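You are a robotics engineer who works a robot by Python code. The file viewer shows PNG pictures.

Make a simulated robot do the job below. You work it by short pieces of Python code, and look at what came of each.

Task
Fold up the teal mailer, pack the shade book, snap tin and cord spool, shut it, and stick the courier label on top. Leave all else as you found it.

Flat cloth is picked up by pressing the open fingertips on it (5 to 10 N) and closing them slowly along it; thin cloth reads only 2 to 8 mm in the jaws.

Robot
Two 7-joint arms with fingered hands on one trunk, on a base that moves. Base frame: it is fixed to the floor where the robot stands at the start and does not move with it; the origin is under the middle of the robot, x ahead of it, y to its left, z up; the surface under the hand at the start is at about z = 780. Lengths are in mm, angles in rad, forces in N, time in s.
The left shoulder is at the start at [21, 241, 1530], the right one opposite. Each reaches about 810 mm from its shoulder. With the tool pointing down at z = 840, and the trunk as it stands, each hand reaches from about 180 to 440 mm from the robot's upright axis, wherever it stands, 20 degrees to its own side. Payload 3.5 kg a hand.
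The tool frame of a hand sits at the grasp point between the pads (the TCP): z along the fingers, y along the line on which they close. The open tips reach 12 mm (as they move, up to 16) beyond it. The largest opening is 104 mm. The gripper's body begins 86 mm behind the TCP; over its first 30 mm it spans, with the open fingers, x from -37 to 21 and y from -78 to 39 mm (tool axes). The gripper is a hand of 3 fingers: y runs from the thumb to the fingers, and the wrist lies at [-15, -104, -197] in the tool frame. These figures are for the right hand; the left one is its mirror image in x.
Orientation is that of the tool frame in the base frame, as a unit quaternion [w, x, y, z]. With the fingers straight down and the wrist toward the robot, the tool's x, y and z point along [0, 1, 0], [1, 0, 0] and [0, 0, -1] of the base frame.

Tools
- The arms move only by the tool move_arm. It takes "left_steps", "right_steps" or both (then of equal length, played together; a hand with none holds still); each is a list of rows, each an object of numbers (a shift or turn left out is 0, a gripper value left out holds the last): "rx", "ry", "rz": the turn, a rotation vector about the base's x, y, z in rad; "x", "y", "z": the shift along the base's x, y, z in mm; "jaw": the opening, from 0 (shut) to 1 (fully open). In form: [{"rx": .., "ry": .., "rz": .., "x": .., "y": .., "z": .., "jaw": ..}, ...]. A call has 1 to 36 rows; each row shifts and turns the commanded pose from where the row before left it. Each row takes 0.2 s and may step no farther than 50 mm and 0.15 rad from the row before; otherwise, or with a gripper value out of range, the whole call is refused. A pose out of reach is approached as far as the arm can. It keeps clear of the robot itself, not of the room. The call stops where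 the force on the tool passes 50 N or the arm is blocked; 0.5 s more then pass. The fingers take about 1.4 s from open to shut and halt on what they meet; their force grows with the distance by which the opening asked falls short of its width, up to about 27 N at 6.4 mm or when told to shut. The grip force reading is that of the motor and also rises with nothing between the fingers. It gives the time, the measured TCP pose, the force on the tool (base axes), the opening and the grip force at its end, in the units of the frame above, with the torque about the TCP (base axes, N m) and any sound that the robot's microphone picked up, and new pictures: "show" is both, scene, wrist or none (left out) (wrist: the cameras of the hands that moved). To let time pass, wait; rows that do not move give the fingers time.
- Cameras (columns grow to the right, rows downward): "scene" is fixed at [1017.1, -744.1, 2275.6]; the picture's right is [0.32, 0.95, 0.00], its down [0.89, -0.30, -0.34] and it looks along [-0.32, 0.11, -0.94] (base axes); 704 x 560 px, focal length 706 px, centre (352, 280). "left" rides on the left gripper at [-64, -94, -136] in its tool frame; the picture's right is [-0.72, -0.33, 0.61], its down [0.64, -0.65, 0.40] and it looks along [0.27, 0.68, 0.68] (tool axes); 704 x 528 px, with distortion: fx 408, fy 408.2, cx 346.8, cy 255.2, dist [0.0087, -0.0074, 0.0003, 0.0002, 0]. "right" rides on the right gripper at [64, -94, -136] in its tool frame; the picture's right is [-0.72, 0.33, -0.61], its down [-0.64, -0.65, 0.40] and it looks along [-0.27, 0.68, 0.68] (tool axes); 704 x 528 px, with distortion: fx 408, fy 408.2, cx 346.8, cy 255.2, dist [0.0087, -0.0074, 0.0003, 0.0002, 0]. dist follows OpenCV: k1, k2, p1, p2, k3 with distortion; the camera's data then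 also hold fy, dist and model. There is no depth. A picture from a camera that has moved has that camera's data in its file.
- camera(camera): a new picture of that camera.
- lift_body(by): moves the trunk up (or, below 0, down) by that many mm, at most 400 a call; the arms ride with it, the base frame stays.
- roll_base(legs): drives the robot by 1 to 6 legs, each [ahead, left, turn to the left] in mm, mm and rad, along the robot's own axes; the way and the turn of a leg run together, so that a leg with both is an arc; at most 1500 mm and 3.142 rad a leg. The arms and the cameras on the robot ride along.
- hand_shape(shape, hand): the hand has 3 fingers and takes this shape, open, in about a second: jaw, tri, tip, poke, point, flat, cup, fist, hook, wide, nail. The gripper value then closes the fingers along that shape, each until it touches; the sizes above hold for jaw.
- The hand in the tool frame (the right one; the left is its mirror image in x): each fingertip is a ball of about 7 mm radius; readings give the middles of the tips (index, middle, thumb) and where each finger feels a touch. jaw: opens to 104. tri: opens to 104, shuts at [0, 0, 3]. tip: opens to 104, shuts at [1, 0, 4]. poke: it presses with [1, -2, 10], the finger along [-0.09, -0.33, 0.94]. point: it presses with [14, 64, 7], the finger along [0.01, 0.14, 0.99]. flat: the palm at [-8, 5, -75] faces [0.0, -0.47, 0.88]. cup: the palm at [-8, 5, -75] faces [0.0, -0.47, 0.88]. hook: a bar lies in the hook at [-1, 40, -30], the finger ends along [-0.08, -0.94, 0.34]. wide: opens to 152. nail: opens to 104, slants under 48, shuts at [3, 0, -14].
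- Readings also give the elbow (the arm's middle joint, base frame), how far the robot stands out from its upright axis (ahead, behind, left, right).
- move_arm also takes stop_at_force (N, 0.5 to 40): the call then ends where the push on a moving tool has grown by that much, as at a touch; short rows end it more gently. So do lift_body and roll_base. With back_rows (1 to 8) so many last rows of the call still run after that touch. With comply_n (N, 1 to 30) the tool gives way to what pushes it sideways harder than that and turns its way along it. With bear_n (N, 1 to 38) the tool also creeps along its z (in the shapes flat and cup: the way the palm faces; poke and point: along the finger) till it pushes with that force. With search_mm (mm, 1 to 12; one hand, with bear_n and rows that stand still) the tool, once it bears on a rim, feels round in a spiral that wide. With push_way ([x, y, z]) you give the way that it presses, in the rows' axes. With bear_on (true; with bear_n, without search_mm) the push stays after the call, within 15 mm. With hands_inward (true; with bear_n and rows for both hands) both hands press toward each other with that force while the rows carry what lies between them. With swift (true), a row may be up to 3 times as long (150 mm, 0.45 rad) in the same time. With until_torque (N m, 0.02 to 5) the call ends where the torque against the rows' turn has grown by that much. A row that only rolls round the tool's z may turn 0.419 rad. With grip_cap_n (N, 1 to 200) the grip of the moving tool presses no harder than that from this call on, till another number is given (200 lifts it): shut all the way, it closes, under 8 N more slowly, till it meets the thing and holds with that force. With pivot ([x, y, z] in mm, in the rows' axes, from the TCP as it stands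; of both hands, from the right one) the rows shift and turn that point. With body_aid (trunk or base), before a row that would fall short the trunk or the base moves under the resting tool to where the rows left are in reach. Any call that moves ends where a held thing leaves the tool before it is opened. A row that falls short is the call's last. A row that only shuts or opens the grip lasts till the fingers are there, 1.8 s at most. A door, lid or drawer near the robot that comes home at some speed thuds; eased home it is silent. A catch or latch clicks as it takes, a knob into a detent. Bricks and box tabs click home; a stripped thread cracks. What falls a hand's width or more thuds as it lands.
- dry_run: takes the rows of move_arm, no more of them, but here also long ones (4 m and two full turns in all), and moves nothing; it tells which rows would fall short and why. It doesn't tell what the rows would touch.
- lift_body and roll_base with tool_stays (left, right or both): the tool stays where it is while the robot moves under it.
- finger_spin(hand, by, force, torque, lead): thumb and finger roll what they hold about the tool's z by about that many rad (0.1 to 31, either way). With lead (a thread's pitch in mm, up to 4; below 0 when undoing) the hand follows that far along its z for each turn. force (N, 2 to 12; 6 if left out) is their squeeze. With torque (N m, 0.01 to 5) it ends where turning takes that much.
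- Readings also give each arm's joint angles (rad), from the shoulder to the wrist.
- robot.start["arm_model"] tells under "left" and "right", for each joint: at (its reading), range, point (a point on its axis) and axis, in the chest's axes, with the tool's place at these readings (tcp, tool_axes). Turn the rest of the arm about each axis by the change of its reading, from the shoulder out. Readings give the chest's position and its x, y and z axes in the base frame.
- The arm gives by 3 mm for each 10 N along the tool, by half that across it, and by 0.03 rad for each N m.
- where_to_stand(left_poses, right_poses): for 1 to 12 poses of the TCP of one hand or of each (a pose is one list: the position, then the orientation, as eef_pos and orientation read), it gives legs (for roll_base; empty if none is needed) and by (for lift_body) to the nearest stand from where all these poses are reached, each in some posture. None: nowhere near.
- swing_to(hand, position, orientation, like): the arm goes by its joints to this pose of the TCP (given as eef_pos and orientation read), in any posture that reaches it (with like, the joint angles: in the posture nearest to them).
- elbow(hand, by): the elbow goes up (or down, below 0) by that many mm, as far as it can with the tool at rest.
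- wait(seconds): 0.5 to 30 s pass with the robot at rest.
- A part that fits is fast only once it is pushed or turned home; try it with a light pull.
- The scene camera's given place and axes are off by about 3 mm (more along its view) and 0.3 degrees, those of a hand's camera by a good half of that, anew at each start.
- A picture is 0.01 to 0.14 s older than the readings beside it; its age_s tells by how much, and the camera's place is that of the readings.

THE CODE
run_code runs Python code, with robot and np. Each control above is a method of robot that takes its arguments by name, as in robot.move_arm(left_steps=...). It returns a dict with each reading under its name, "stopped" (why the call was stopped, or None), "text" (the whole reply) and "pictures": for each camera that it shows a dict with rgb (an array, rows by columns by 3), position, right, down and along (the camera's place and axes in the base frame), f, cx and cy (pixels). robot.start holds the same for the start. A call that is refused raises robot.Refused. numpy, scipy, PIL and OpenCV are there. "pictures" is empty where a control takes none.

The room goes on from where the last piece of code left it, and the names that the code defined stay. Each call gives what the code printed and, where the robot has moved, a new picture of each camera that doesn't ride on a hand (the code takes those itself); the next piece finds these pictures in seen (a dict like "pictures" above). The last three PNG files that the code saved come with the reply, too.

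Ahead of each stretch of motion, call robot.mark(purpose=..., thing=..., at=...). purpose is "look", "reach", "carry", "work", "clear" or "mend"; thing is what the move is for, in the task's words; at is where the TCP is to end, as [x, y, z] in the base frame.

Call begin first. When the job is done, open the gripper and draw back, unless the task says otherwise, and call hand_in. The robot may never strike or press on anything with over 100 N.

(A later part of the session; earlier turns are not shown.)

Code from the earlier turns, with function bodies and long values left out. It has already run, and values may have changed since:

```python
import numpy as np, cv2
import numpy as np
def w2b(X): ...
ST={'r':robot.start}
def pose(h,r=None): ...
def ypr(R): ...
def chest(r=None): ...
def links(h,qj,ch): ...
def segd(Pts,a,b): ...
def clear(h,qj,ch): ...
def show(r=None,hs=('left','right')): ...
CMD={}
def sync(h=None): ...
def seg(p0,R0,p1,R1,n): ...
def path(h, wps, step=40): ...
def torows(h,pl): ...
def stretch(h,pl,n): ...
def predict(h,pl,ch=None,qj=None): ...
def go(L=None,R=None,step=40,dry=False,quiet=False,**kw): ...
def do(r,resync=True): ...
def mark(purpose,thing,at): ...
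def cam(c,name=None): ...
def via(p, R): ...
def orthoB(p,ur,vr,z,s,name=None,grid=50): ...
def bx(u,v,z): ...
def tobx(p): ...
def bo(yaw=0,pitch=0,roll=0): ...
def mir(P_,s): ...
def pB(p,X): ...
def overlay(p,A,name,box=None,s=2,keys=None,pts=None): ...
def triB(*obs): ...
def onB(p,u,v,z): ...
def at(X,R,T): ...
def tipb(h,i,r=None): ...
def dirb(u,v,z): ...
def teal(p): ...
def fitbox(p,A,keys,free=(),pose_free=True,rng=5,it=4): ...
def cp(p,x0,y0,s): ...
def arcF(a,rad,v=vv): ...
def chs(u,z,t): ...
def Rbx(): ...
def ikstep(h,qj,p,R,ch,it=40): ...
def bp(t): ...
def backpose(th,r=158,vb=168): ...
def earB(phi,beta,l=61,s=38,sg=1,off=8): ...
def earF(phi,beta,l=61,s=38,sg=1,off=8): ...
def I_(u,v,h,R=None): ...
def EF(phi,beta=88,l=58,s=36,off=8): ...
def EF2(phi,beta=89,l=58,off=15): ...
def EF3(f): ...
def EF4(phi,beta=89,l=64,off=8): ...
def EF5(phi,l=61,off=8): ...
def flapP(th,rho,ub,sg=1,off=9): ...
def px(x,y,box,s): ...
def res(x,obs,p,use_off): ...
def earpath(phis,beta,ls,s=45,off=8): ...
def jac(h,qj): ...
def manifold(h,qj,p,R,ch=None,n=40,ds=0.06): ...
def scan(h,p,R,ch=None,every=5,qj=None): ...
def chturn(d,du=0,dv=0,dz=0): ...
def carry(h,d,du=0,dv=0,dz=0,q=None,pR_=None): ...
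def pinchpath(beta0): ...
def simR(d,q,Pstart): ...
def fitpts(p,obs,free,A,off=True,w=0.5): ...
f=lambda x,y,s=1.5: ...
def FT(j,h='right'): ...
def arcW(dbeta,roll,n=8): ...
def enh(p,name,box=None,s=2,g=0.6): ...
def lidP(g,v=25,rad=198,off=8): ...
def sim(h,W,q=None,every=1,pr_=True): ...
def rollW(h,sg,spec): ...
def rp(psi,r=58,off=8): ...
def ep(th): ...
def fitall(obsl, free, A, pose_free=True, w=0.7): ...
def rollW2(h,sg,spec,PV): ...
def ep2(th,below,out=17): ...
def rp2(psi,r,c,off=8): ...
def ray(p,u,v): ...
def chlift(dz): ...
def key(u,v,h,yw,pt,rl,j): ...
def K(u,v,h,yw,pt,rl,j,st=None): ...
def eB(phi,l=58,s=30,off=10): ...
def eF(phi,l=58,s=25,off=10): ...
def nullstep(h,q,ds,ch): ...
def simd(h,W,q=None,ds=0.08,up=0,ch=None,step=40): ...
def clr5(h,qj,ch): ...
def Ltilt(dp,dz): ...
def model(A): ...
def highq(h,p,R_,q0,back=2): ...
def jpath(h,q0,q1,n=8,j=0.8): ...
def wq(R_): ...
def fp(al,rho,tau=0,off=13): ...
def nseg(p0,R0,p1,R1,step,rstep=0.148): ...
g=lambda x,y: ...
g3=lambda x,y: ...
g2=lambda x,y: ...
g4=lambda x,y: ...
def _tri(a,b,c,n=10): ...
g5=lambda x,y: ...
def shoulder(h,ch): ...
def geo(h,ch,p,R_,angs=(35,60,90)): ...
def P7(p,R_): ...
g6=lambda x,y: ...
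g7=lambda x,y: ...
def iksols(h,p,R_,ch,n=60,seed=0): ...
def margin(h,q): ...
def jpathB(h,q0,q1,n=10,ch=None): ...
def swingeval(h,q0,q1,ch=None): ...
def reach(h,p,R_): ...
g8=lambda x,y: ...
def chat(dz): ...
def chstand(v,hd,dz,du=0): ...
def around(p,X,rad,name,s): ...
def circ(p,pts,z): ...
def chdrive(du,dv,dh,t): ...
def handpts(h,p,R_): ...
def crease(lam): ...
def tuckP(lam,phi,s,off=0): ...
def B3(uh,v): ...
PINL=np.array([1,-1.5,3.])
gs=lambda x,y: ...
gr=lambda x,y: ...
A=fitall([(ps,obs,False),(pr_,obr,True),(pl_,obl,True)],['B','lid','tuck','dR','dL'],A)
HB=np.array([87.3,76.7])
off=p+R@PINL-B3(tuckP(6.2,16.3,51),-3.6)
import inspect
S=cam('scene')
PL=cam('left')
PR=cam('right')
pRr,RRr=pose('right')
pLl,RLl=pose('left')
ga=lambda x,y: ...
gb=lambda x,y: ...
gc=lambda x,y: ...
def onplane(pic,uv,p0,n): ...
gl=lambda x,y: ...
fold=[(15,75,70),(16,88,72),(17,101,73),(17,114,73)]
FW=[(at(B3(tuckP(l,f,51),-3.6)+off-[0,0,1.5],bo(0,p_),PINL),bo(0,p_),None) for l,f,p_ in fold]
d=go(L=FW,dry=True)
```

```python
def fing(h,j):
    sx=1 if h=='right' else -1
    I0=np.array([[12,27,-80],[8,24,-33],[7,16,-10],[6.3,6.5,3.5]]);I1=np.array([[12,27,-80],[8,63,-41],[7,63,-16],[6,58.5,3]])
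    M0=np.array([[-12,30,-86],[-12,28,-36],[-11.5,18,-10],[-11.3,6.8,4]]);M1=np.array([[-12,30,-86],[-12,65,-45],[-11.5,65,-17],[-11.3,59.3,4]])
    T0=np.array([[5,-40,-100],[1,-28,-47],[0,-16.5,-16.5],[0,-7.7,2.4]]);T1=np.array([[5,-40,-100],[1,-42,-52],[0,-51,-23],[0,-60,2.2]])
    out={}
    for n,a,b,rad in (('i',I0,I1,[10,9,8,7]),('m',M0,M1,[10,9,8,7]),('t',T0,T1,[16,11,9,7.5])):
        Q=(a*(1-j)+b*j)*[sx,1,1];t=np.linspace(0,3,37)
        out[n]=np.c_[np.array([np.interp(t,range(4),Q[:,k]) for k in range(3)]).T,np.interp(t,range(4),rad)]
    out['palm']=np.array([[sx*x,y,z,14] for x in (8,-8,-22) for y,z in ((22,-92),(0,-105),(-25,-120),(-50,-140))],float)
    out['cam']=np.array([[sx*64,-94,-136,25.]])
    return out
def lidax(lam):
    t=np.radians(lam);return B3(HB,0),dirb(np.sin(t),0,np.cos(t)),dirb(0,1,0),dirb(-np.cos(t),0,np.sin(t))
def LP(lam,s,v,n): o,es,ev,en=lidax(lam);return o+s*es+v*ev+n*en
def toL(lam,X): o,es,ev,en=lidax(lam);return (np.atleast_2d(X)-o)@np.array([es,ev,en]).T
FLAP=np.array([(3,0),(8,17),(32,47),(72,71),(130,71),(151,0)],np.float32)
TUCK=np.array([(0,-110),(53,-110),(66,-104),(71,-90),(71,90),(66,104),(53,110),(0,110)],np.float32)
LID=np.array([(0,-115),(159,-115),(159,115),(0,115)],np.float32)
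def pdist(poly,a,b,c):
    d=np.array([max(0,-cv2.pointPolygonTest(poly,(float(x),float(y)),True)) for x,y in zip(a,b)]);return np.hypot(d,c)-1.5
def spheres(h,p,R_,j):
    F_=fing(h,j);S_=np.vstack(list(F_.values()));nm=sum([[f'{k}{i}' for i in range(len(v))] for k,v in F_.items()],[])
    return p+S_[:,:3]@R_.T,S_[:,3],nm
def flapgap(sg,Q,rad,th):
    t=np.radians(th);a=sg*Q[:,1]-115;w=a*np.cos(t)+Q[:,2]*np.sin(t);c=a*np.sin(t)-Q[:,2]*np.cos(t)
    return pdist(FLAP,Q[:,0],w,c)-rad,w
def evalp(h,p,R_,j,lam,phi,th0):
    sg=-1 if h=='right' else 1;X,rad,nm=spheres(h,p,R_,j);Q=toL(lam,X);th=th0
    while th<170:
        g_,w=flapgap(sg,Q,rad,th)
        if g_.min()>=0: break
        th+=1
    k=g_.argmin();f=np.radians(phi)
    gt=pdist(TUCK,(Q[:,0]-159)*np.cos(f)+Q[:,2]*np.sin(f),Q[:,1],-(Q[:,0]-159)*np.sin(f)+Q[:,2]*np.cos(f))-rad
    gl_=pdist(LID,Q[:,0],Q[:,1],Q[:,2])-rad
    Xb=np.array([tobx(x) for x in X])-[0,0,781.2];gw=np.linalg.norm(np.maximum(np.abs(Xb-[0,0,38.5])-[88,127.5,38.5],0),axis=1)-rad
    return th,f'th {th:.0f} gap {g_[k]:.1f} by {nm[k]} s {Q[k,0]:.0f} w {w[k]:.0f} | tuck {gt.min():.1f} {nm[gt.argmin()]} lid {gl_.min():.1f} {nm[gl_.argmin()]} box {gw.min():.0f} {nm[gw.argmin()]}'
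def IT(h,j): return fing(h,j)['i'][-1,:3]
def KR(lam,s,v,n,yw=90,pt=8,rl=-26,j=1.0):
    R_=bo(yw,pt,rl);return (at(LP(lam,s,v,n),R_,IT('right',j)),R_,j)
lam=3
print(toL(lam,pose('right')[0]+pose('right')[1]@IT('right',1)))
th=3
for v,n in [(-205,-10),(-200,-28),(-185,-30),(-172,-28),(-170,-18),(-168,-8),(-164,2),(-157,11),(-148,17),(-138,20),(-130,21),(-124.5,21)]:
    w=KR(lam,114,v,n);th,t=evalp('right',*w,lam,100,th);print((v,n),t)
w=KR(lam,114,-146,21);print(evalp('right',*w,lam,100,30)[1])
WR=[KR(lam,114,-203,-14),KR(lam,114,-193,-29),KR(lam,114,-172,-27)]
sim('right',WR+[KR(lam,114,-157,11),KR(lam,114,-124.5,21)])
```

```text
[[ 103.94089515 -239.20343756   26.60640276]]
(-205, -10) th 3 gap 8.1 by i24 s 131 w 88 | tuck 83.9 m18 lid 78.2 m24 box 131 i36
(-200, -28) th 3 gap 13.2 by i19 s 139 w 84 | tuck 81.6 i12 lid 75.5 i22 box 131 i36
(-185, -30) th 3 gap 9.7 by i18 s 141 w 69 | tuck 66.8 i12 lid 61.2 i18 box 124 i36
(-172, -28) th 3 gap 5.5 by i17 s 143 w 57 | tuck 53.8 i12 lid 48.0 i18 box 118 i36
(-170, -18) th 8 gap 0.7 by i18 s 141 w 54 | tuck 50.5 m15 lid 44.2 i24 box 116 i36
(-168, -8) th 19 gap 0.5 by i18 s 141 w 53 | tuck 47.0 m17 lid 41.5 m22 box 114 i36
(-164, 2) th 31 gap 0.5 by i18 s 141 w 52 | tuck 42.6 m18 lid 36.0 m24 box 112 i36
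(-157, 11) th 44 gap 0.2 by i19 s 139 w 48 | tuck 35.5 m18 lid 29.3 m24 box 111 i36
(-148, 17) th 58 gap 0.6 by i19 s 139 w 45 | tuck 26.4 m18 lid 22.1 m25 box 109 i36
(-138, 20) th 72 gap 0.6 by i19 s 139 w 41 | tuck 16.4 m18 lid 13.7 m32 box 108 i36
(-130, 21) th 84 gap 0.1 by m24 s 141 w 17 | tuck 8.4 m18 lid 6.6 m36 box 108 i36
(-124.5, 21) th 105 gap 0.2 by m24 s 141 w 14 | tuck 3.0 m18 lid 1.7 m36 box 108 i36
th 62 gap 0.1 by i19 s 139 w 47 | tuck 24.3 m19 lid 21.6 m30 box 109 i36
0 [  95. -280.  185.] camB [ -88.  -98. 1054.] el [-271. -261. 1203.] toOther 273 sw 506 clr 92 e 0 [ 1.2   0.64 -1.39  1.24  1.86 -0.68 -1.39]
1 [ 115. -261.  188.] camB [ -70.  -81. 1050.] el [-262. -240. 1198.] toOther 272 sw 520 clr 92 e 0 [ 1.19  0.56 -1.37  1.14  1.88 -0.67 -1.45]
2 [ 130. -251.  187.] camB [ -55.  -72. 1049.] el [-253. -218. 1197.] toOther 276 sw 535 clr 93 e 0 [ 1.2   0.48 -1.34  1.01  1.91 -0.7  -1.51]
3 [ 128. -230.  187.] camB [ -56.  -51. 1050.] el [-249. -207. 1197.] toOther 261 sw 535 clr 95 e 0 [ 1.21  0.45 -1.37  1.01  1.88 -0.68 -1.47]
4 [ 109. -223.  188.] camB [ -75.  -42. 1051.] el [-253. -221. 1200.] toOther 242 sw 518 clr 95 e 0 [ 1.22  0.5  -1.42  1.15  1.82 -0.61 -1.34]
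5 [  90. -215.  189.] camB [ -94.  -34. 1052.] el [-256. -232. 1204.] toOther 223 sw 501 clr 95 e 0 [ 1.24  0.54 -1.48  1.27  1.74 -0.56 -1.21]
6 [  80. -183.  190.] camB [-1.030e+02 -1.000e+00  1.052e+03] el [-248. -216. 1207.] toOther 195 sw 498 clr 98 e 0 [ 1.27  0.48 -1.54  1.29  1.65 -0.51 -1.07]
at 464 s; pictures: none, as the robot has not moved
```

```python
ko=dict(yw=82,pt=12,rl=-24);th=3
for v,n in [(-208,-10),(-202,-30),(-186,-33),(-170,-30),(-168,-18),(-165,-6),(-160,5),(-152,14),(-142,20),(-132,23),(-125,23),(-122,23)]:
    w=KR(lam,114,v,n,**ko);th,t=evalp('right',*w,lam,100,th);print((v,n),t)
WR=[KR(lam,114,-210,-8,**ko),KR(lam,114,-202,-30,**ko),KR(lam,114,-186,-33,**ko),KR(lam,114,-170,-29,**ko)]
WL=[(at(B3(tuckP(l,f,51),-3.6)+off-[0,0,1.5],bo(0,p_),PINL),bo(0,p_),None) for l,f,p_ in [(10,107,73),(3,100,73)]]
WL+=[(None,None,None)]*(len(path('right',WR))-2)
sim('right',WR)
d=go(L=WL,R=WR,dry=True)
if 'every row is in reach' in d['text'] and 'short' not in d['text']:
    mark('reach','teal mailer: right dust flap',WR[-1][0])
    r=go(L=WL,R=WR,stop_at_force=8);print(r['left_moment'],r['left_touch'])
    pr_=cam('right');A.update(lid=1.7,tuck=98);overlay(pr_,A,'r.png',s=1.6,keys=['lid','tuck','dR','dL','oR'])
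```

```text
(-208, -10) th 3 gap 11.3 by i24 s 131 w 91 | tuck 89.3 i15 lid 81.8 i24 box 133 i36
(-202, -30) th 3 gap 16.7 by i19 s 140 w 86 | tuck 84.0 i12 lid 78.2 i22 box 132 i36
(-186, -33) th 3 gap 13.4 by i17 s 143 w 71 | tuck 68.5 i12 lid 63.1 i16 box 125 i36
(-170, -30) th 3 gap 7.8 by i16 s 145 w 55 | tuck 52.3 i12 lid 46.9 i16 box 118 i36
(-168, -18) th 7 gap 0.4 by i18 s 142 w 52 | tuck 49.7 i12 lid 42.5 i24 box 115 i36
(-165, -6) th 21 gap 0.2 by i18 s 142 w 50 | tuck 46.5 i13 lid 39.0 i24 box 113 i36
(-160, 5) th 36 gap 0.8 by i18 s 142 w 49 | tuck 41.3 m19 lid 34.4 m24 box 111 i36
(-152, 14) th 50 gap 0.0 by i19 s 140 w 46 | tuck 33.1 m19 lid 27.2 m24 box 110 i36
(-142, 20) th 66 gap 0.5 by i19 s 140 w 43 | tuck 23.1 m19 lid 19.5 m29 box 109 i36
(-132, 23) th 81 gap 0.5 by i24 s 131 w 35 | tuck 13.1 m18 lid 11.1 m36 box 108 i36
(-125, 23) th 93 gap 0.2 by m24 s 141 w 16 | tuck 6.1 m18 lid 4.9 m36 box 108 i36
(-122, 23) th 104 gap 0.2 by m24 s 141 w 15 | tuck 3.2 m18 lid 2.5 m36 box 108 i36
0 [  89. -284.  183.] camB [ -99.  -98. 1050.] el [-278. -271. 1201.] toOther 272 sw 497 clr 87 e 0 [ 1.18  0.68 -1.4   1.3   1.84 -0.62 -1.31]
1 [ 102. -269.  184.] camB [ -92.  -80. 1043.] el [-275. -261. 1195.] toOther 269 sw 502 clr 81 e 0 [ 1.16  0.64 -1.39  1.26  1.84 -0.55 -1.28]
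2 [ 124. -261.  183.] camB [ -70.  -73. 1042.] el [-264. -237. 1191.] toOther 278 sw 523 clr 83 e 0 [ 1.17  0.55 -1.35  1.11  1.89 -0.6  -1.38]
3 [ 127. -245.  183.] camB [ -67.  -57. 1042.] el [-258. -225. 1191.] toOther 270 sw 527 clr 85 e 0 [ 1.18  0.51 -1.36  1.08  1.88 -0.59 -1.36]
4 [ 123. -229.  183.] camB [ -70.  -41. 1042.] el [-255. -218. 1192.] toOther 256 sw 525 clr 86 e 0 [ 1.19  0.49 -1.39  1.09  1.85 -0.56 -1.31]
left pred clr [312, 308, 308, 308, 308] maxerr 0 elbow [-440.  486. 1052.] q [ 0.43  0.48 -1.02  1.52 -1.63 -0.93  2.16] sh-wr 460
right pred clr [87, 81, 83, 85, 86] maxerr 0 elbow [-255. -218. 1192.] q [ 1.19  0.49 -1.39  1.09  1.85 -0.56 -1.31] sh-wr 525
5 rows; every row is in reach
left fingertips at the last pose, as now bent (base frame): [[658.0, -273.0, 1015.0], [663.0, -257.0, 1016.0], [654.0, -266.0, 1001.0]]
right fingertips at the last pose, as now bent (base frame): [[676.0, -448.0, 970.0], [691.0, -454.0, 976.0], [637.0, -558.0, 950.0]]
t 468.4 stopped: None {}
L [ -18.3  285.2 1014.3] ypr [-2.1 74.  -0.1] F [0.  0.3 3.9] w 1.1 gf 6.1 jaw el [-437.  486. 1054.] clr 309
   tips [[-12.9, 280.1, 1018.1], [-12.1, 296.5, 1019.5], [-17.7, 285.3, 1003.8]] q [0.44, 0.47, -1.02, 1.5, -1.66, -0.94, 2.18]
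R [ 54.9  61.4 964.4] ypr [ 79.9  11.9 -23.8] F [-1.1 -0.3 -0.4] w 101.6 gf 0.1 jaw el [-257. -216. 1188.] clr 83
   tips [[56.4, 119.1, 970.2], [72.5, 118.2, 976.5], [50.4, 2.9, 951.1]] q [1.18, 0.48, -1.36, 1.09, 1.81, -0.57, -1.29]
   extra {'left_touch': [[-4.7, 0.3, 6.7], [11.4, 2.0, 7.7], [-1.2, -7.1, -4.5]], "left joints allow a turn about the tool's z of": [1.222, -1.745], "right joints allow a turn about the tool's z of": [0.175, -0.698], 'stops so far': 1}
[0.0, -0.11, -0.02] [[-4.7, 0.3, 6.7], [11.4, 2.0, 7.7], [-1.2, -7.1, -4.5]]
at 468 s; pictures: scene, r.png
```

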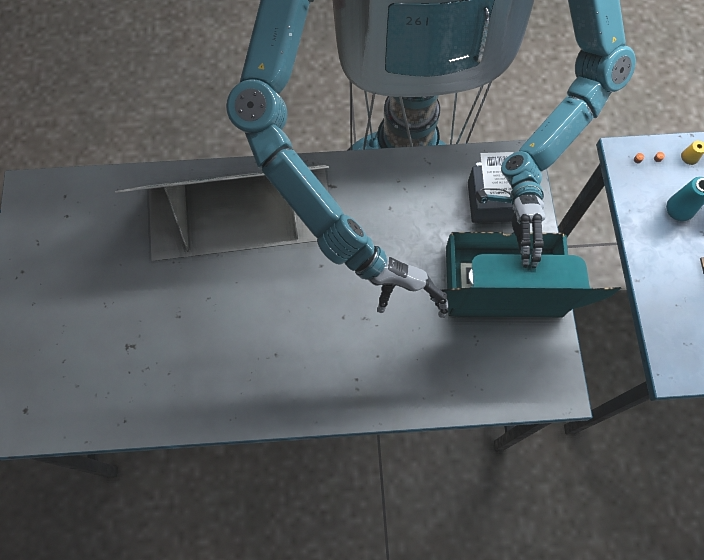

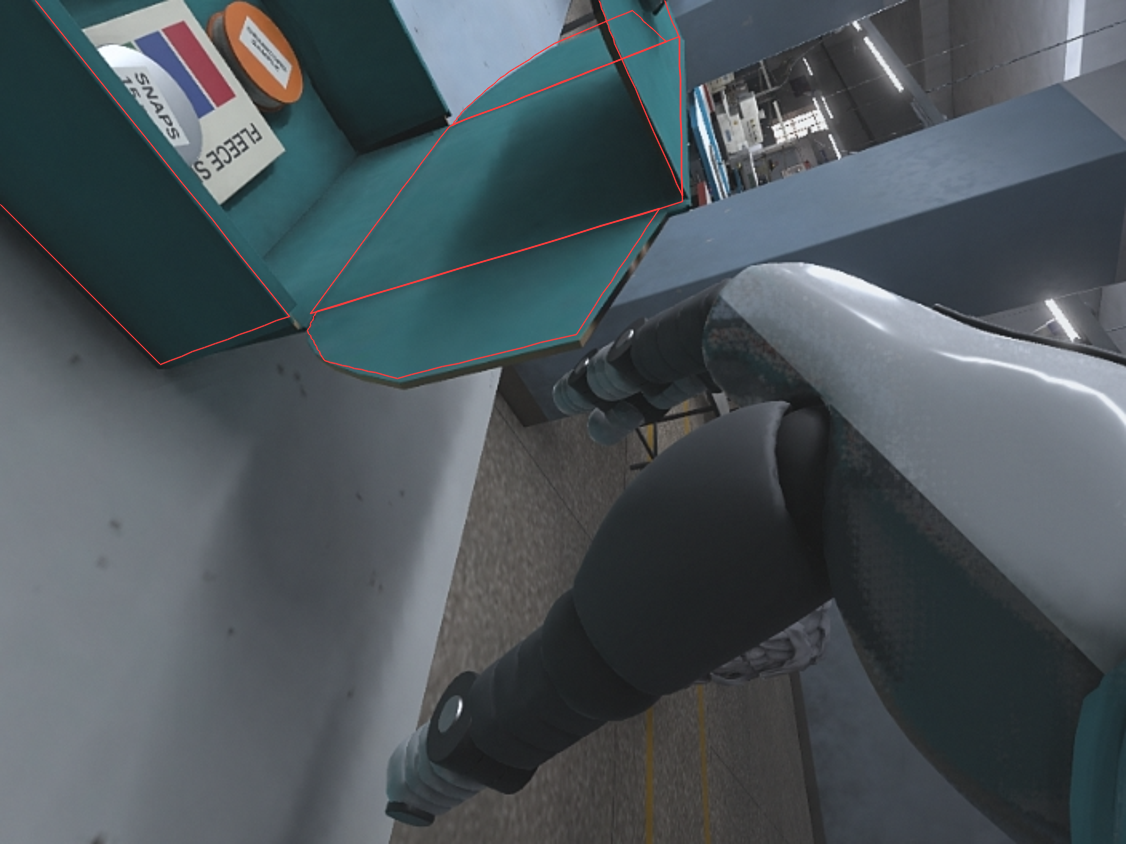

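```python
WR=[KR(lam,114,v,n,**ko) for v,n in [(-169,-24),(-167,-17),(-164,-6),(-159,5)]]
WL=[(at(B3(tuckP(3,105,51),-3.6)+off-[0,0,1.5],bo(0,73),PINL),bo(0,73),0.0)]+[(None,None,0.0)]*3
mark('work','teal mailer: right dust flap',KR(lam,114,-125,23,**ko)[0])
r=go(L=WL,R=WR,stop_at_force=10,grip_cap_n=18);print(r['left_moment'],r['right_moment'],r.get('right_touch'))
pr_=cam('right');ps=cam('scene');A.update(lid=1.7,tuck=102,dR=36);overlay(pr_,A,'r.png',s=1.6,keys=['lid','tuck','dR','dL','oR'])
overlay(ps,A,'s.png',(400,210,640,340),4,keys=['lid','tuck','dR','dL','F','B'])
```

```text
t 470.3 stopped: None {}
L [ -19.8  288.1 1013.2] ypr [-1.7 74.7 -0.2] F [-1.1  3.8  9.5] w 0.0 gf 17.4 jaw el [-436.  481. 1051.] clr 310
   tips [[-14.8, 277.9, 1017.1], [-13.8, 299.4, 1018.5], [-19.8, 285.8, 1003.7]] q [0.44, 0.47, -1.03, 1.49, -1.67, -0.96, 2.2]
R [ 19.7  71.4 966.9] ypr [ 79.7  12.  -23.8] F [ 1.9 -2.  -1.1] w 101.6 gf 0.1 jaw el [-261. -240. 1201.] clr 87
   tips [[21.2, 128.8, 973.1], [37.3, 128.1, 979.1], [15.1, 13.0, 953.5]] q [1.23, 0.56, -1.5, 1.31, 1.68, -0.46, -1.03]
   extra {'left_touch': [[-10.4, 0.8, 6.0], [14.0, 3.2, 9.9], [-1.7, -7.4, -5.3]], 'right_touch': [[13.5, 51.9, -23.5], None, None], "left joints allow a turn about the tool's z of": [1.222, -1.745], "right joints allow a turn about the tool's z of": [0.0, -1.396], 'stops so far': 1}
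[-0.18, -0.31, 0.08] [0.07, 0.02, -0.01] [[13.5, 51.9, -23.5], None, None]
at 470 s; pictures: scene, r.png, s.png
```

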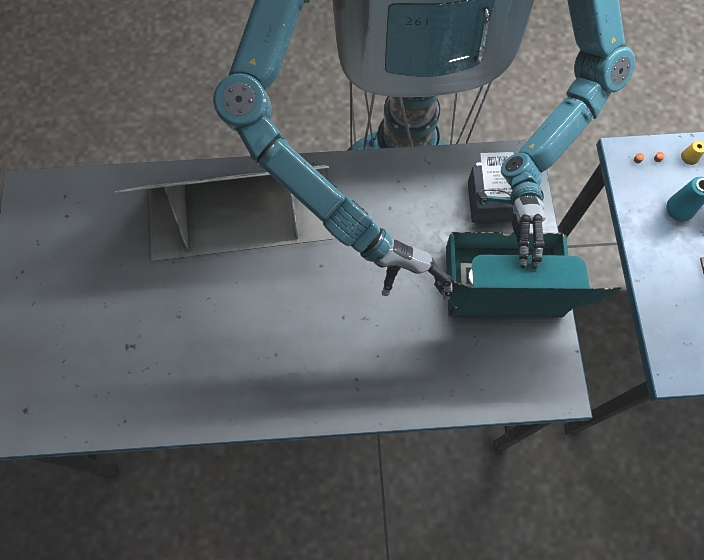

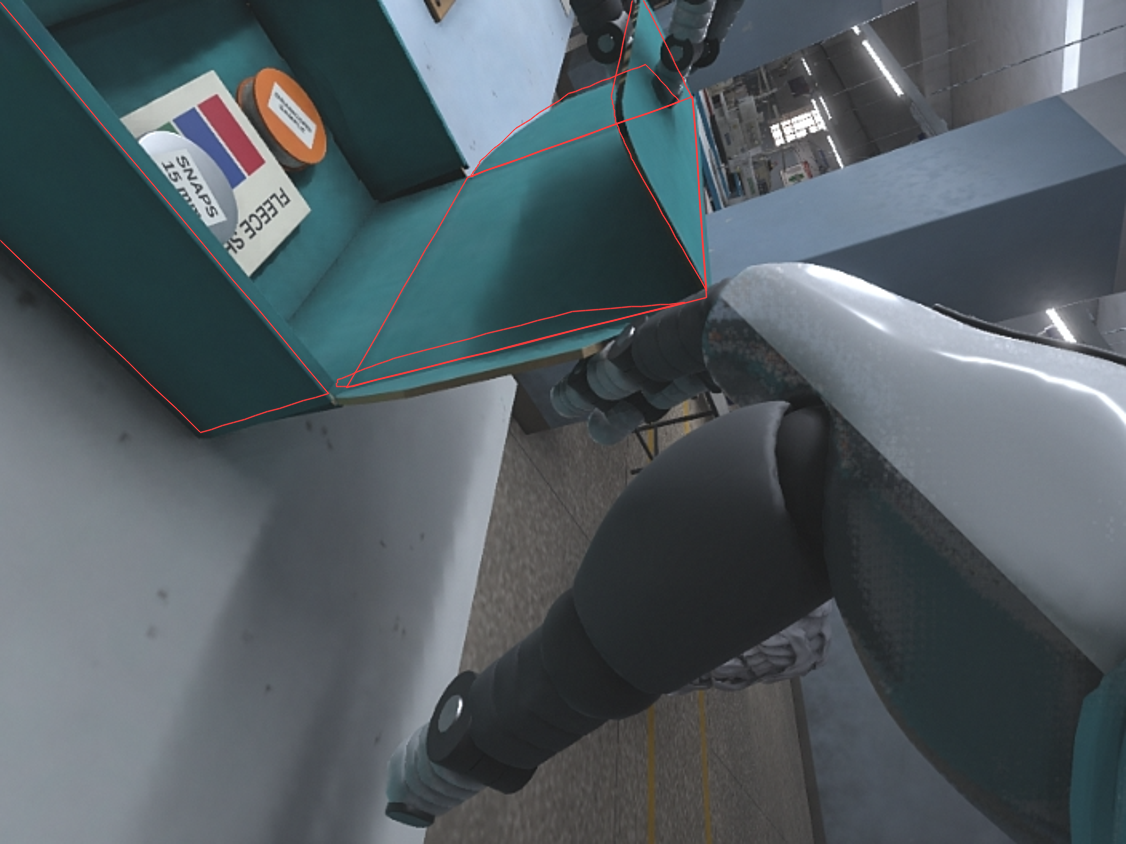

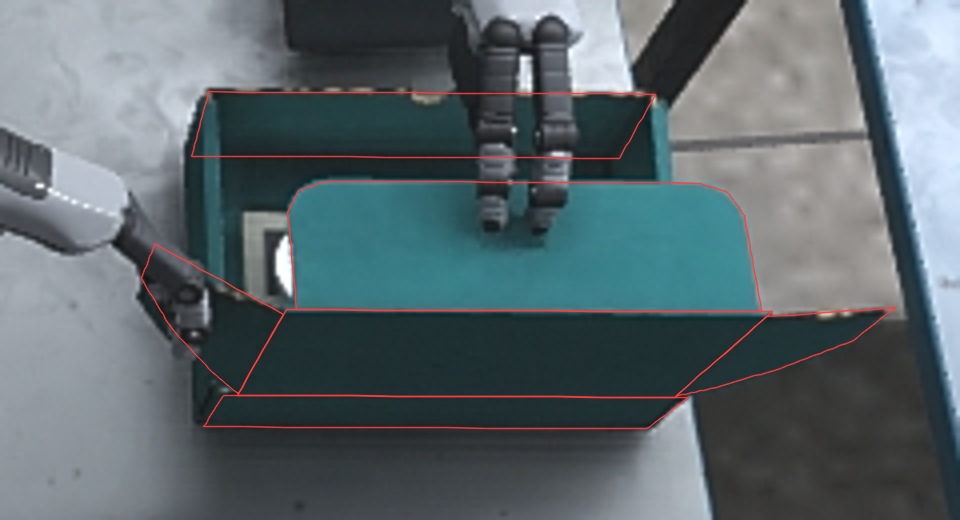

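```python
pRr,RRr=pose('right')
print('touch in lid frame',toL(3,pRr+RRr@np.array(r['right_touch'][0])).round(1))
for n,a,x in (('PIP',(622,340),17),('DIP',(585,366),15)):
    X=onplane(pr_,px(*a,(0,0),1.6),pRr+RRr@np.array([x,0,0]),RRr[:,0]);print(n,(RRr.T@(X-pRr)).round(1))
enh(pr_,'r.png',box=(190,140,470,300),s=4,g=0.6);enh(ps,'s.png',box=(415,255,495,325),s=12,g=0.5)
gr=lambda x,y:px(x,y,(0,0),1.6)
```

```text
touch in lid frame [[ 133.4 -168.8   24.4]]
PIP [ 17.   40.7 -38.3]
DIP [ 15.   46.3 -18.5]
at 470 s; pictures: r.png, s.png
```

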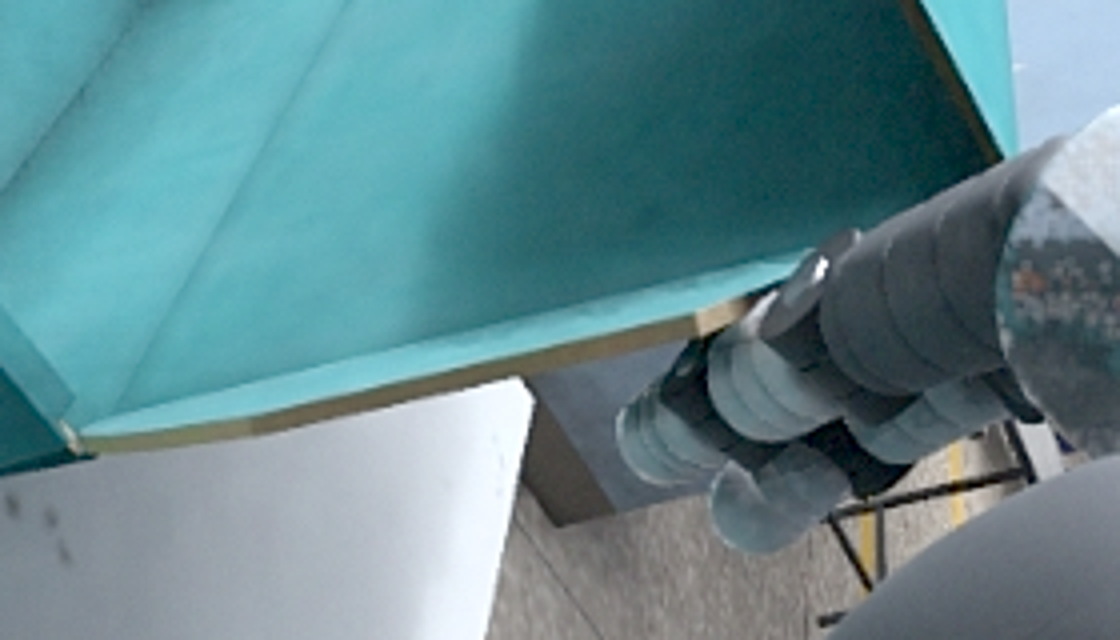

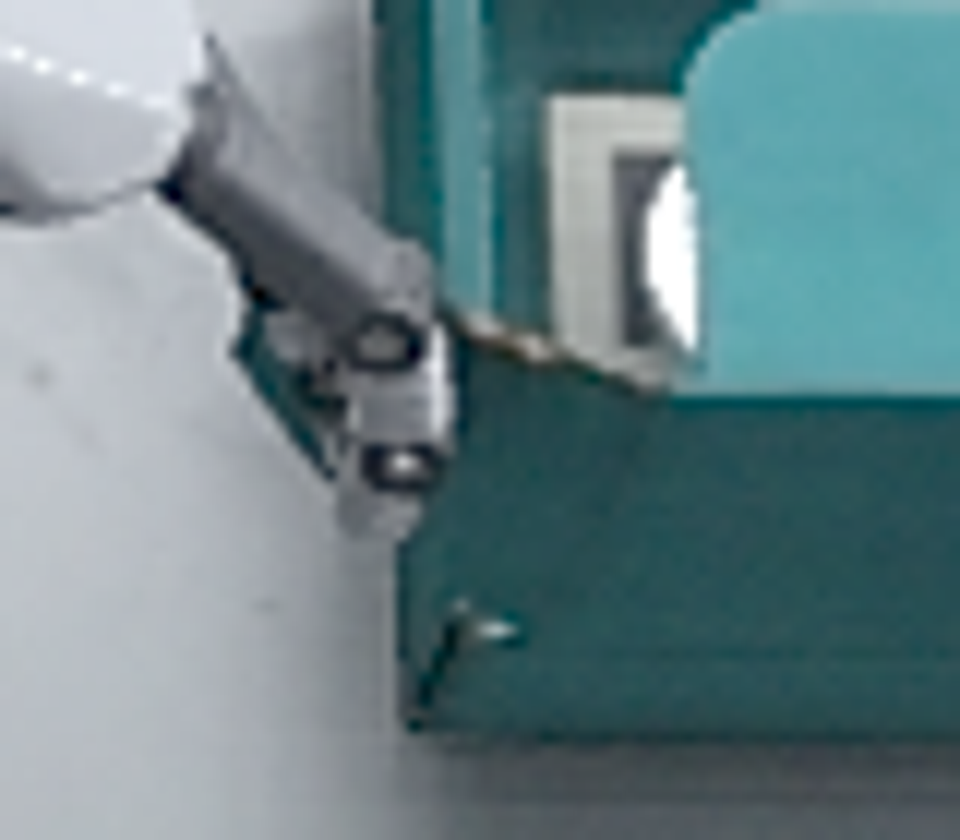

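```python
gb=lambda x,y:px(x,y,(415,255),12)
for n,a,x in (('mPIP',(385,340),-21),('mDIP',(400,462),-19),('mtip',(378,505),-11.3),('mMCP',(170,120),-12)):
    X=onplane(ps,gb(*a),pRr+RRr@np.array([x,0,0]),RRr[:,0]);print(n,(RRr.T@(X-pRr)).round(1))
src=inspect.getsource(fing).replace('[[12,27,-80],[8,63,-41],[7,63,-16],[6,58.5,3]]','[[12,27,-80],[7.5,46,-36],[6.5,53,-14],[6,58.5,3]]').replace('[-12,65,-45],[-11.5,65,-17]','[-12,62,-40],[-11.5,63,-14]')
exec(src);FSRC=src
print(evalp('right',pRr,RRr,1,3,102,10)[1])
th=20
for v,n,pt in [(-152,14,14),(-144,21,17),(-136,25,20),(-129,27,22),(-125,27,24),(-122,27,24),(-119,27,24)]:
    w=KR(lam,112,v,n,yw=82,pt=pt,rl=-22);th,t=evalp('right',*w,lam,100,th);print((v,n),t)
sim('right',[KR(lam,112,-122,27,yw=82,pt=24,rl=-22)])
```

```text
mPIP [-21.   66.4 -46.5]
mDIP [-19.   67.1 -16.7]
mtip [-11.3  62.3   1.4]
mMCP [-12.   35.  -86.1]
th 28 gap 0.3 by i18 s 137 w 60 | tuck 42.9 m18 lid 35.4 m24 box 112 i36
(-152, 14) th 39 gap 0.6 by i17 s 136 w 58 | tuck 37.2 m18 lid 29.0 m24 box 108 i36
(-144, 21) th 50 gap 0.2 by i36 s 112 w 35 | tuck 30.7 m19 lid 22.1 m36 box 107 i36
(-136, 25) th 66 gap 0.5 by i36 s 112 w 31 | tuck 24.3 m19 lid 15.5 m36 box 106 i36
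(-129, 27) th 79 gap 0.1 by i36 s 112 w 29 | tuck 18.5 m19 lid 10.3 m36 box 106 i36
(-125, 27) th 87 gap 0.1 by i36 s 112 w 27 | tuck 15.8 m18 lid 7.2 m36 box 106 i36
(-122, 27) th 94 gap 0.4 by i36 s 112 w 26 | tuck 13.0 m18 lid 5.2 m36 box 106 i36
(-119, 27) th 110 gap 0.1 by m36 s 119 w 9 | tuck 10.2 m17 lid 3.7 m36 box 106 i36
0 [  81. -198.  179.] camB [-107.  -21. 1027.] el [-269. -233. 1177.] toOther 234 sw 501 clr 64 e 0 [ 1.12  0.54 -1.39  1.27  1.84 -0.46 -1.27]
1 [  72. -178.  173.] camB [-110.  -11. 1010.] el [-279. -221. 1152.] toOther 216 sw 509 clr 40 e 0 [ 1.01  0.49 -1.26  1.22  1.98 -0.5  -1.49]
at 470 s; pictures: none, as the robot has not moved
```

```python
src=FSRC.replace('[-12,62,-40],[-11.5,63,-14]','[-12,65,-45],[-11.5,65,-16]').replace('M1=np.array([[-12,30,-86]','M1=np.array([[-12,33,-86]');exec(src);FSRC=src
ko=dict(yw=83,pt=13,rl=-23);th=20;WR=[]
for v,n in [(-153,15),(-145,23),(-136,28),(-128,29),(-123,28)]:
    w=KR(lam,112,v,n,**ko);th,t=evalp('right',*w,lam,100,th);print((v,n),t);WR.append(w)
d=go(R=WR,dry=True)
if 'every row is in reach' in d['text']:
    r=go(R=WR,stop_at_force=9);show(r,('left',));print(r['left_moment'],r['right_moment'],r.get('right_touch'))
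    pRr,RRr=pose('right');print([toL(3,pRr+RRr@np.array(t)).round(1) for t in r['right_touch'] if t])
    pr_=cam('right');ps=cam('scene');A.update(dR=88);overlay(pr_,A,'r.png',s=1.6,keys=['lid','tuck','dR','dL','oR'])
    overlay(ps,A,'s.png',(400,210,640,340),4,keys=['lid','tuck','dR','dL','F','B'])
```

```text
(-153, 15) th 39 gap 0.2 by i17 s 136 w 59 | tuck 35.0 m18 lid 28.3 m24 box 108 i36
(-145, 23) th 51 gap 0.3 by i36 s 112 w 37 | tuck 26.8 m18 lid 23.1 m31 box 107 i36
(-136, 28) th 68 gap 0.5 by i36 s 112 w 34 | tuck 17.8 m18 lid 16.6 m36 box 106 i36
(-128, 29) th 84 gap 0.1 by m24 s 138 w 23 | tuck 9.9 m18 lid 10.7 m36 box 106 i36
(-123, 28) th 98 gap 0.3 by m24 s 138 w 20 | tuck 5.0 m17 lid 6.6 m36 box 106 i36
right pred clr [81, 82, 83, 84, 85] maxerr 0 elbow [-256. -227. 1201.] q [ 1.24  0.52 -1.55  1.36  1.6  -0.42 -0.91] sh-wr 488
5 rows; every row is in reach
right fingertips at the last pose, as now bent (base frame): [[637.0, -386.0, 970.0], [652.0, -391.0, 977.0], [601.0, -495.0, 949.0]]
t 472.8 stopped: None {}
R [ -1.8 109.  961.5] ypr [ 80.8  13.3 -23.1] F [-0.1 -5.4  0.4] w 103.0 gf 0.1 jaw el [-253. -229. 1202.] clr 83
   tips [[-2.0, 166.3, 968.9], [13.7, 163.8, 973.8], [-4.9, 50.8, 946.8]] q [1.24, 0.52, -1.56, 1.36, 1.6, -0.4, -0.9]
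   extra {'left_touch': [[-1.4, 1.8, 5.5], [11.5, 3.9, 8.5], [0.5, -6.4, -4.9]], 'right_touch': [None, [-9.8, 71.2, -10.4], None], "right joints allow a turn about the tool's z of": [0.0, -1.745], 'stops so far': 1}
t 472.8 stopped: None {}
L [ -17.3  286.4 1012.4] ypr [-2.  74.5  0.1] F [-0.5  1.   8.3] w 0.0 gf 17.9 jaw el [-434.  484. 1051.] clr 308
   tips [[-11.7, 283.7, 1016.1], [-10.2, 296.8, 1018.7], [-16.7, 288.0, 1002.1]] q [0.44, 0.47, -1.03, 1.48, -1.67, -0.95, 2.2]
   extra {'left_touch': [[-1.4, 1.8, 5.5], [11.5, 3.9, 8.5], [0.5, -6.4, -4.9]], 'right_touch': [None, [-9.8, 71.2, -10.4], None], "right joints allow a turn about the tool's z of": [0.0, -1.745], 'stops so far': 1}
[-0.02, -0.33, -0.06] [0.17, -0.04, -0.03] [None, [-9.8, 71.2, -10.4], None]
[array([[ 130.9, -114.5,   21. ]])]
at 473 s; pictures: scene, r.png, s.png
```

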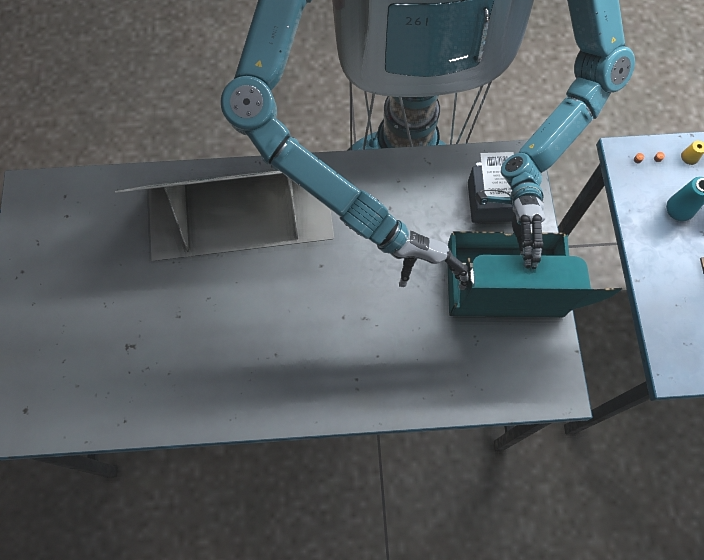

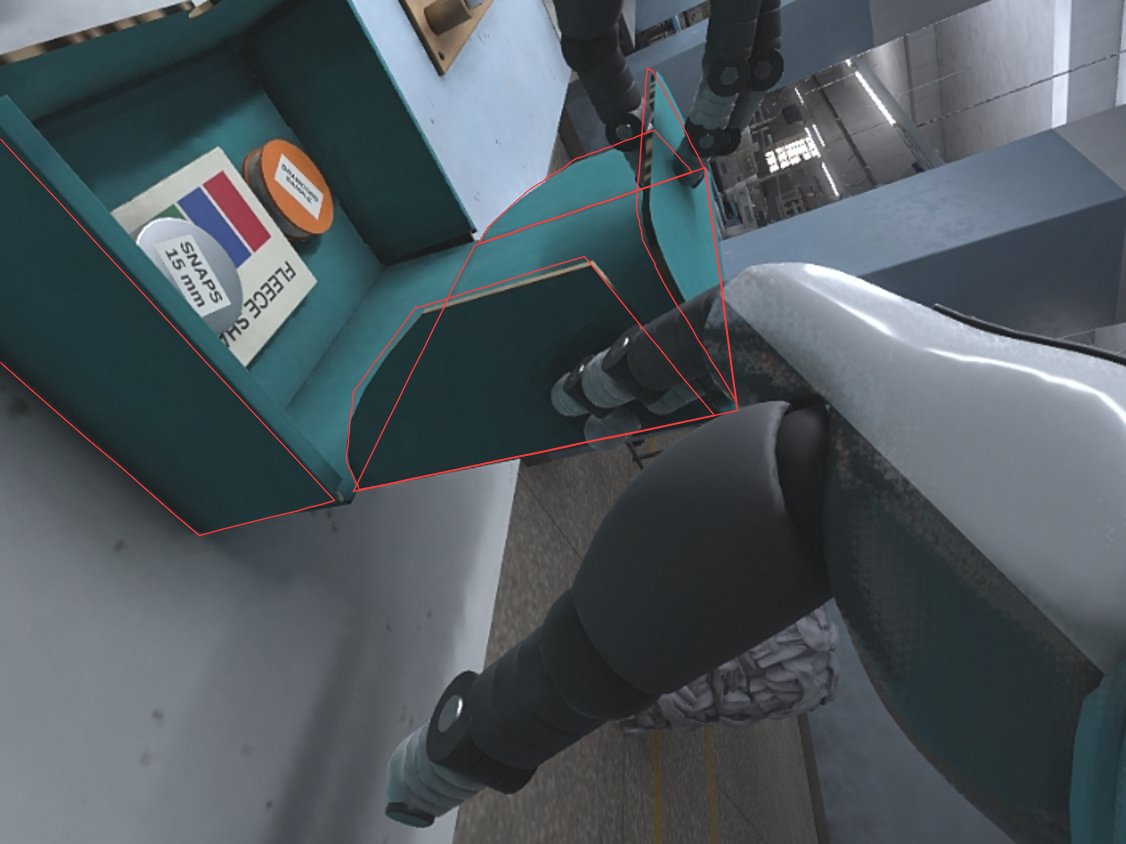

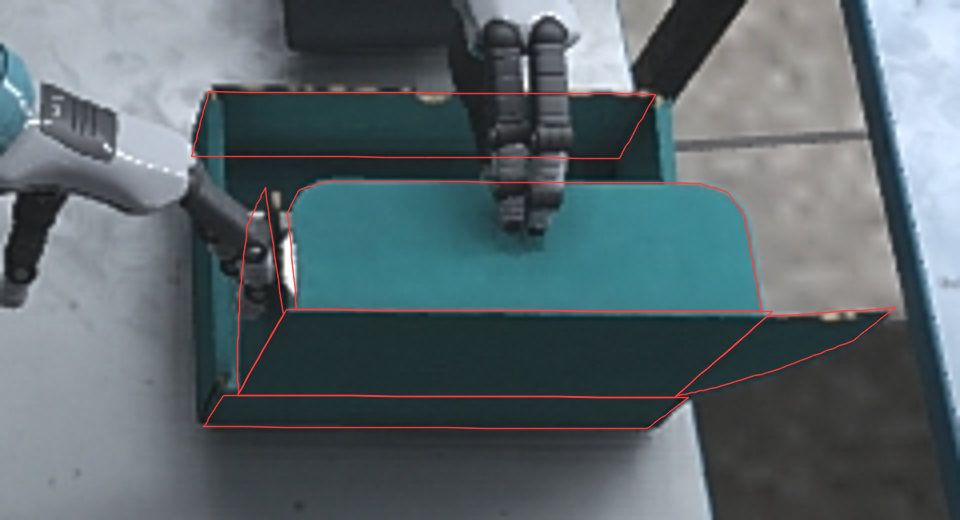

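```python
gs=lambda x,y:px(x,y,(400,210),4)
obs=[(('B',0),gs(206,428)),(('B',3),gs(651,430)),(('F',1),gs(211,88)),(('F',2),gs(661,92)),(('dL',4),gs(898,311)),(('tuck',0),gs(299,310)),(('tuck',7),gs(763,312)),(('dR',4),gs(276,192))]
obr=[(('oR',1),gr(199,535)),(('dR',4),gr(593,264)),(('dR',3),gr(423,316)),(('lid',2),gr(705,168)),(('lid',3),gr(476,240))]
A=fitall([(ps,obs,False),(pr_,obr,True)],['lid','tuck','dR','dL'],A)
def KL(lam,s,v,n,yw=0,pt=55,rl=0,j=0.0):
    R_=bo(yw,pt,rl);return (at(LP(lam,s,v,n),R_,IT('left',j)),R_,j)
CL=np.array([-19.6,25.5,-56])
def KE(lam,th,yw=-10,pt=55,s=123,out=0,rl=0,dn=0):
    t=np.radians(th);R_=bo(yw,pt,rl)
    X=LP(lam,s,115+71*np.cos(t)+1.5*np.sin(t)+out,71*np.sin(t)-1.5*np.cos(t)+dn)
    return (at(X,R_,CL),R_,0.0)
lam=5
for th,yw in [(9,-12),(20,-12),(35,-11),(50,-9),(65,-7),(80,-5),(90,-4),(93,-4)]:
    w=KE(lam,th,yw);print(th,toL(lam,w[0]+w[1]@IT('left',0)).round(),evalp('left',*w,lam,60,5)[1])
p,R_=CMD['left']
WL=[(p+dirb(1,0,12),R_,0.15),(p+dirb(4,0,27),R_,0.3),(p+dirb(-20,3,36),bo(-1,72),0.3),(p+dirb(-42,25,36),bo(-2,69),0.3),(bx(5,140,781.2+240),bo(-7,62),0.0),(bx(45,205,781.2+208),bo(-10,58),0.0),KE(lam,9,-12,out=12)]
sim('left',WL)
for k,(pp,RR,j) in enumerate(path('left',WL)): print(k,evalp('left',pp,RR,j,lam,60,9)[1])
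```

```text
c [-62.1 293.6] yaw -1.62 {'lid': 0.8, 'tuck': 395.1, 'dR': 87.8, 'dL': 8.1} off [ 0.8 -0.9  0.3] res [ 0.1 -0.3 -0.4 -0.8 -0.3  1.  -1.1 -0.   0.5 -0.1  0.4  1.2  0.7  0.6
 -2.1 -0.3  0.6 -0.6  0.2  1.   0.  -0.2 -0.3 -0.5 -1.1  0.2  0.6 -0.5
  1.1]
9 [[ 77. 191. -34.]] th 13 gap 0.2 by i4 s 128 w 82 | tuck 81.0 i4 lid 68.1 i10 box 58 cam0
20 [[ 77. 187. -21.]] th 22 gap 0.3 by i5 s 126 w 81 | tuck 80.6 i7 lid 64.1 i17 box 57 cam0
35 [[ 77. 180.  -4.]] th 36 gap 0.3 by i5 s 126 w 80 | tuck 77.8 i0 lid 55.8 i24 box 54 cam0
50 [[ 77. 169.  10.]] th 51 gap 0.7 by i5 s 126 w 79 | tuck 71.9 i0 lid 46.4 i36 box 51 cam0
65 [[ 77. 155.  20.]] th 5 gap 4.1 by m36 s 77 w 59 | tuck 65.3 i1 lid 36.3 i36 box 52 cam0
80 [[ 77. 139.  27.]] th 5 gap 12.3 by m36 s 77 w 43 | tuck 59.3 i2 lid 27.2 i36 box 54 cam0
90 [[ 77. 127.  28.]] th 5 gap 15.2 by m36 s 77 w 32 | tuck 56.1 i2 lid 22.1 i36 box 54 cam0
93 [[ 77. 123.  28.]] th 5 gap 15.5 by m36 s 77 w 28 | tuck 55.3 i2 lid 20.9 i36 box 54 cam0
0 [ 43.  -6. 238.] camB [-179.  228.  969.] el [-439.  487. 1054.] toOther 220 sw 456 clr 307 e 0 [ 0.43  0.49 -1.01  1.55 -1.62 -0.92  2.14]
1 [ 46.  -6. 253.] camB [-176.  228.  984.] el [-438.  490. 1056.] toOther 218 sw 447 clr 306 e 0 [ 0.44  0.5  -0.98  1.59 -1.58 -0.89  2.09]
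2 [ 22.  -3. 262.] camB [-201.  233.  996.] el [-456.  506. 1058.] toOther 221 sw 420 clr 307 e 0 [ 0.38  0.56 -0.97  1.73 -1.52 -0.89  2.01]
3 [ -0.  19. 262.] camB [-226.  259. 1004.] el [-477.  535. 1070.] toOther 244 sw 394 clr 330 e 0 [ 0.32  0.67 -0.94  1.85 -1.44 -0.86  1.98]
4 [  1.  49. 257.] camB [-226.  293. 1004.] el [-483.  557. 1086.] toOther 275 sw 395 clr 364 e 0 [ 0.32  0.76 -0.92  1.85 -1.43 -0.81  2.06]
5 [  2.  79. 251.] camB [-226.  327. 1003.] el [-488.  576. 1103.] toOther 305 sw 399 clr 398 e 0 [ 0.32  0.85 -0.9   1.84 -1.43 -0.77  2.17]
6 [  4. 110. 246.] camB [-226.  361. 1003.] el [-492.  592. 1120.] toOther 335 sw 406 clr 432 e 0 [ 0.33  0.93 -0.89  1.8  -1.46 -0.72  2.3 ]
7 [  5. 140. 240.] camB [-225.  395. 1002.] el [-495.  605. 1137.] toOther 366 sw 416 clr 466 e 0 [ 0.34  1.   -0.89  1.75 -1.52 -0.67  2.45]
8 [ 18. 162. 229.] camB [-212.  419.  995.] el [-487.  606. 1141.] toOther 387 sw 437 clr 491 e 0 [ 0.39  1.   -0.92  1.65 -1.62 -0.63  2.6 ]
9 [ 32. 183. 219.] camB [-199.  443.  988.] el [-476.  605. 1144.] toOther 410 sw 459 clr 516 e 0 [ 0.46  0.99 -0.96  1.52 -1.74 -0.59  2.79]
10 [ 45. 205. 208.] camB [-186.  468.  982.] el [-463.  603. 1148.] toOther 431 sw 483 clr 542 e 0 [ 0.54  0.98 -1.02  1.39 -1.88 -0.58  2.98]
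11 [ 71. 209. 187.] camB [-160.  473.  959.] el [-417.  592. 1162.] toOther 431 sw 512 clr 552 e 2 [ 0.82  0.92 -1.43  1.19 -1.78 -0.71  3.  ]
12 [ 98. 215. 166.] camB [-133.  480.  933.] el [-374.  566. 1168.] toOther 438 sw 541 clr 566 e 7 [ 1.01  0.79 -1.77  0.96 -1.67 -0.83  3.  ]
13 [125. 224. 148.] camB [-105.  492.  905.] el [-344.  525. 1156.] toOther 452 sw 568 clr 558 e 14 [ 1.06  0.61 -1.96  0.65 -1.64 -0.88  3.  ]
0 th 9 gap 114.3 by m36 s 170 w -101 | tuck 0.9 m22 lid 44.0 m36 box 89 cam0
1 th 9 gap 118.7 by m36 s 193 w -101 | tuck -4.0 i27 lid 50.2 t36 box 103 cam0
2 th 9 gap 129.6 by m36 s 200 w -94 | tuck 3.5 m36 lid 74.5 m36 box 121 cam0
3 th 9 gap 125.9 by m36 s 198 w -70 | tuck 23.0 m36 lid 92.0 m36 box 139 cam0
4 th 9 gap 104.3 by m36 s 177 w -39 | tuck 29.3 m36 lid 88.2 m36 box 139 cam0
5 th 9 gap 89.7 by m36 s 171 w -10 | tuck 30.1 m32 lid 85.2 m36 box 139 cam0
6 th 9 gap 82.4 by m36 s 166 w 19 | tuck 34.9 i31 lid 82.6 m36 box 139 cam0
7 th 9 gap 76.5 by m36 s 160 w 49 | tuck 45.2 i27 lid 84.5 i36 box 139 cam0
8 th 9 gap 58.5 by m36 s 151 w 68 | tuck 53.8 i24 lid 78.1 i36 box 127 cam0
9 th 9 gap 41.9 by m36 s 141 w 87 | tuck 67.7 i23 lid 79.2 i36 box 117 cam0
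10 th 9 gap 31.2 by i36 s 131 w 89 | tuck 85.8 i15 lid 87.5 i36 box 112 cam0
11 th 9 gap 8.8 by i36 s 113 w 87 | tuck 87.1 i12 lid 78.4 i36 box 92 cam0
12 th 9 gap 7.3 by i17 s 120 w 88 | tuck 89.2 i12 lid 76.9 i24 box 77 cam0
13 th 9 gap 10.9 by i6 s 123 w 92 | tuck 92.2 i4 lid 80.1 i10 box 64 cam0
at 473 s; pictures: none, as the robot has not moved
```

```python
A['tuck']=100
def KE(lam,th,yw=-10,pt=45,j=0.4,s=120,out=0,rl=0,wt=17,lam0=None):
    # index side on the flap's outer edge, so far from the tip that the tip ends at w=wt
    t=np.radians(th);R_=bo(yw,pt,rl);Fi=fing('left',j)['i'];en=lidax(lam)[3]
    ext=(Fi[:,:3]-Fi[-1,:3])@bo(-5,pt,rl).T@en
    Cc=np.array([np.interp(71-wt,ext[::-1],Fi[::-1,k]) for k in range(4)]);Cp=Cc[:3]-[Cc[3],0,0]
    X=LP(lam,s,115+71*np.cos(t)+1.5*np.sin(t)+out,71*np.sin(t)-1.5*np.cos(t))
    return (at(X,R_,Cp),R_,j)
q0=ST['r']['left_joint angles'];ch=chest()
for pt in (35,45,55,62):
  for j in (0.3,0.5):
    for yw in (-12,-22):
        w=KE(5,8,yw,pt,j,out=10);w2=KE(5,90,-5,pt,j)
        q=np.array(q0)
        for pp,RR,_ in path('left',[w]): q,e=ikstep('left',q,pp,RR,ch)
        Mf=manifold('left',q,w[0],w[1],ch);Lk=links('left',Mf[len(Mf)//2][0],ch)
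        t=reach('left',w[0],w[1])
        print(pt,j,yw,'tip end',toL(5,w2[0]+w2[1]@IT('left',j)).round()[0],'sw',round(np.linalg.norm(Lk['sh']-Lk['wr'])),'q7',round(min(m[0][6] for m in Mf),2),round(max(m[0][6] for m in Mf),2),'err',round(min(m[1] for m in Mf)),t[:90])
```

```text
35 0.3 -12 tip end [ 53. 128.  20.] sw 554 q7 3.0 3.0 err 14 left hand would fall short: row 1 (row 1: joint 7 at its end (1 is at the shoulder); short
35 0.3 -22 tip end [ 53. 128.  20.] sw 568 q7 3.0 3.0 err 28 left hand would fall short: row 1 (row 1: joint 7 at its end (1 is at the shoulder); short
35 0.5 -12 tip end [ 63. 127.  16.] sw 550 q7 3.0 3.0 err 12 left hand would fall short: row 1 (row 1: joint 7 at its end (1 is at the shoulder); short
35 0.5 -22 tip end [ 63. 127.  16.] sw 565 q7 3.0 3.0 err 27 left hand would fall short: row 1 (row 1: joint 7 at its end (1 is at the shoulder); short
45 0.3 -12 tip end [ 68. 127.  16.] sw 563 q7 3.0 3.0 err 14 left hand would fall short: row 1 (row 1: joint 7 at its end (1 is at the shoulder); short
45 0.3 -22 tip end [ 68. 127.  16.] sw 576 q7 3.0 3.0 err 26 left hand would fall short: row 1 (row 1: joint 7 at its end (1 is at the shoulder); short
45 0.5 -12 tip end [ 79. 126.  16.] sw 558 q7 3.0 3.0 err 12 left hand would fall short: row 1 (row 1: joint 7 at its end (1 is at the shoulder); short
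45 0.5 -22 tip end [ 79. 126.  16.] sw 573 q7 3.0 3.0 err 24 left hand would fall short: row 1 (row 1: joint 7 at its end (1 is at the shoulder); short
55 0.3 -12 tip end [ 82. 126.  16.] sw 574 q7 3.0 3.0 err 16 left hand would fall short: row 1 (row 1: joint 7 at its end (1 is at the shoulder); short
55 0.3 -22 tip end [ 82. 126.  16.] sw 581 q7 3.0 3.0 err 25 left hand would fall short: row 1 (row 1: joint 7 at its end (1 is at the shoulder); short
55 0.5 -12 tip end [ 91. 125.  16.] sw 572 q7 3.0 3.0 err 15 left hand would fall short: row 1 (row 1: joint 7 at its end (1 is at the shoulder); short
55 0.5 -22 tip end [ 91. 125.  16.] sw 581 q7 3.0 3.0 err 25 left hand would fall short: row 1 (row 1: joint 7 at its end (1 is at the shoulder); short
62 0.3 -12 tip end [ 90. 125.  16.] sw 581 q7 3.0 3.0 err 18 left hand would fall short: row 1 (row 1: joint 7 at its end (1 is at the shoulder); short
62 0.3 -22 tip end [ 90. 125.  16.] sw 582 q7 3.0 3.0 err 27 left hand would fall short: row 1 (row 1: joint 7 at its end (1 is at the shoulder); short
62 0.5 -12 tip end [ 98. 125.  16.] sw 580 q7 3.0 3.0 err 17 left hand would fall short: row 1 (row 1: joint 7 at its end (1 is at the shoulder); short
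62 0.5 -22 tip end [ 98. 125.  16.] sw 582 q7 3.0 3.0 err 26 left hand would fall short: row 1 (row 1: joint 7 at its end (1 is at the shoulder); short
at 473 s; pictures: scene
```

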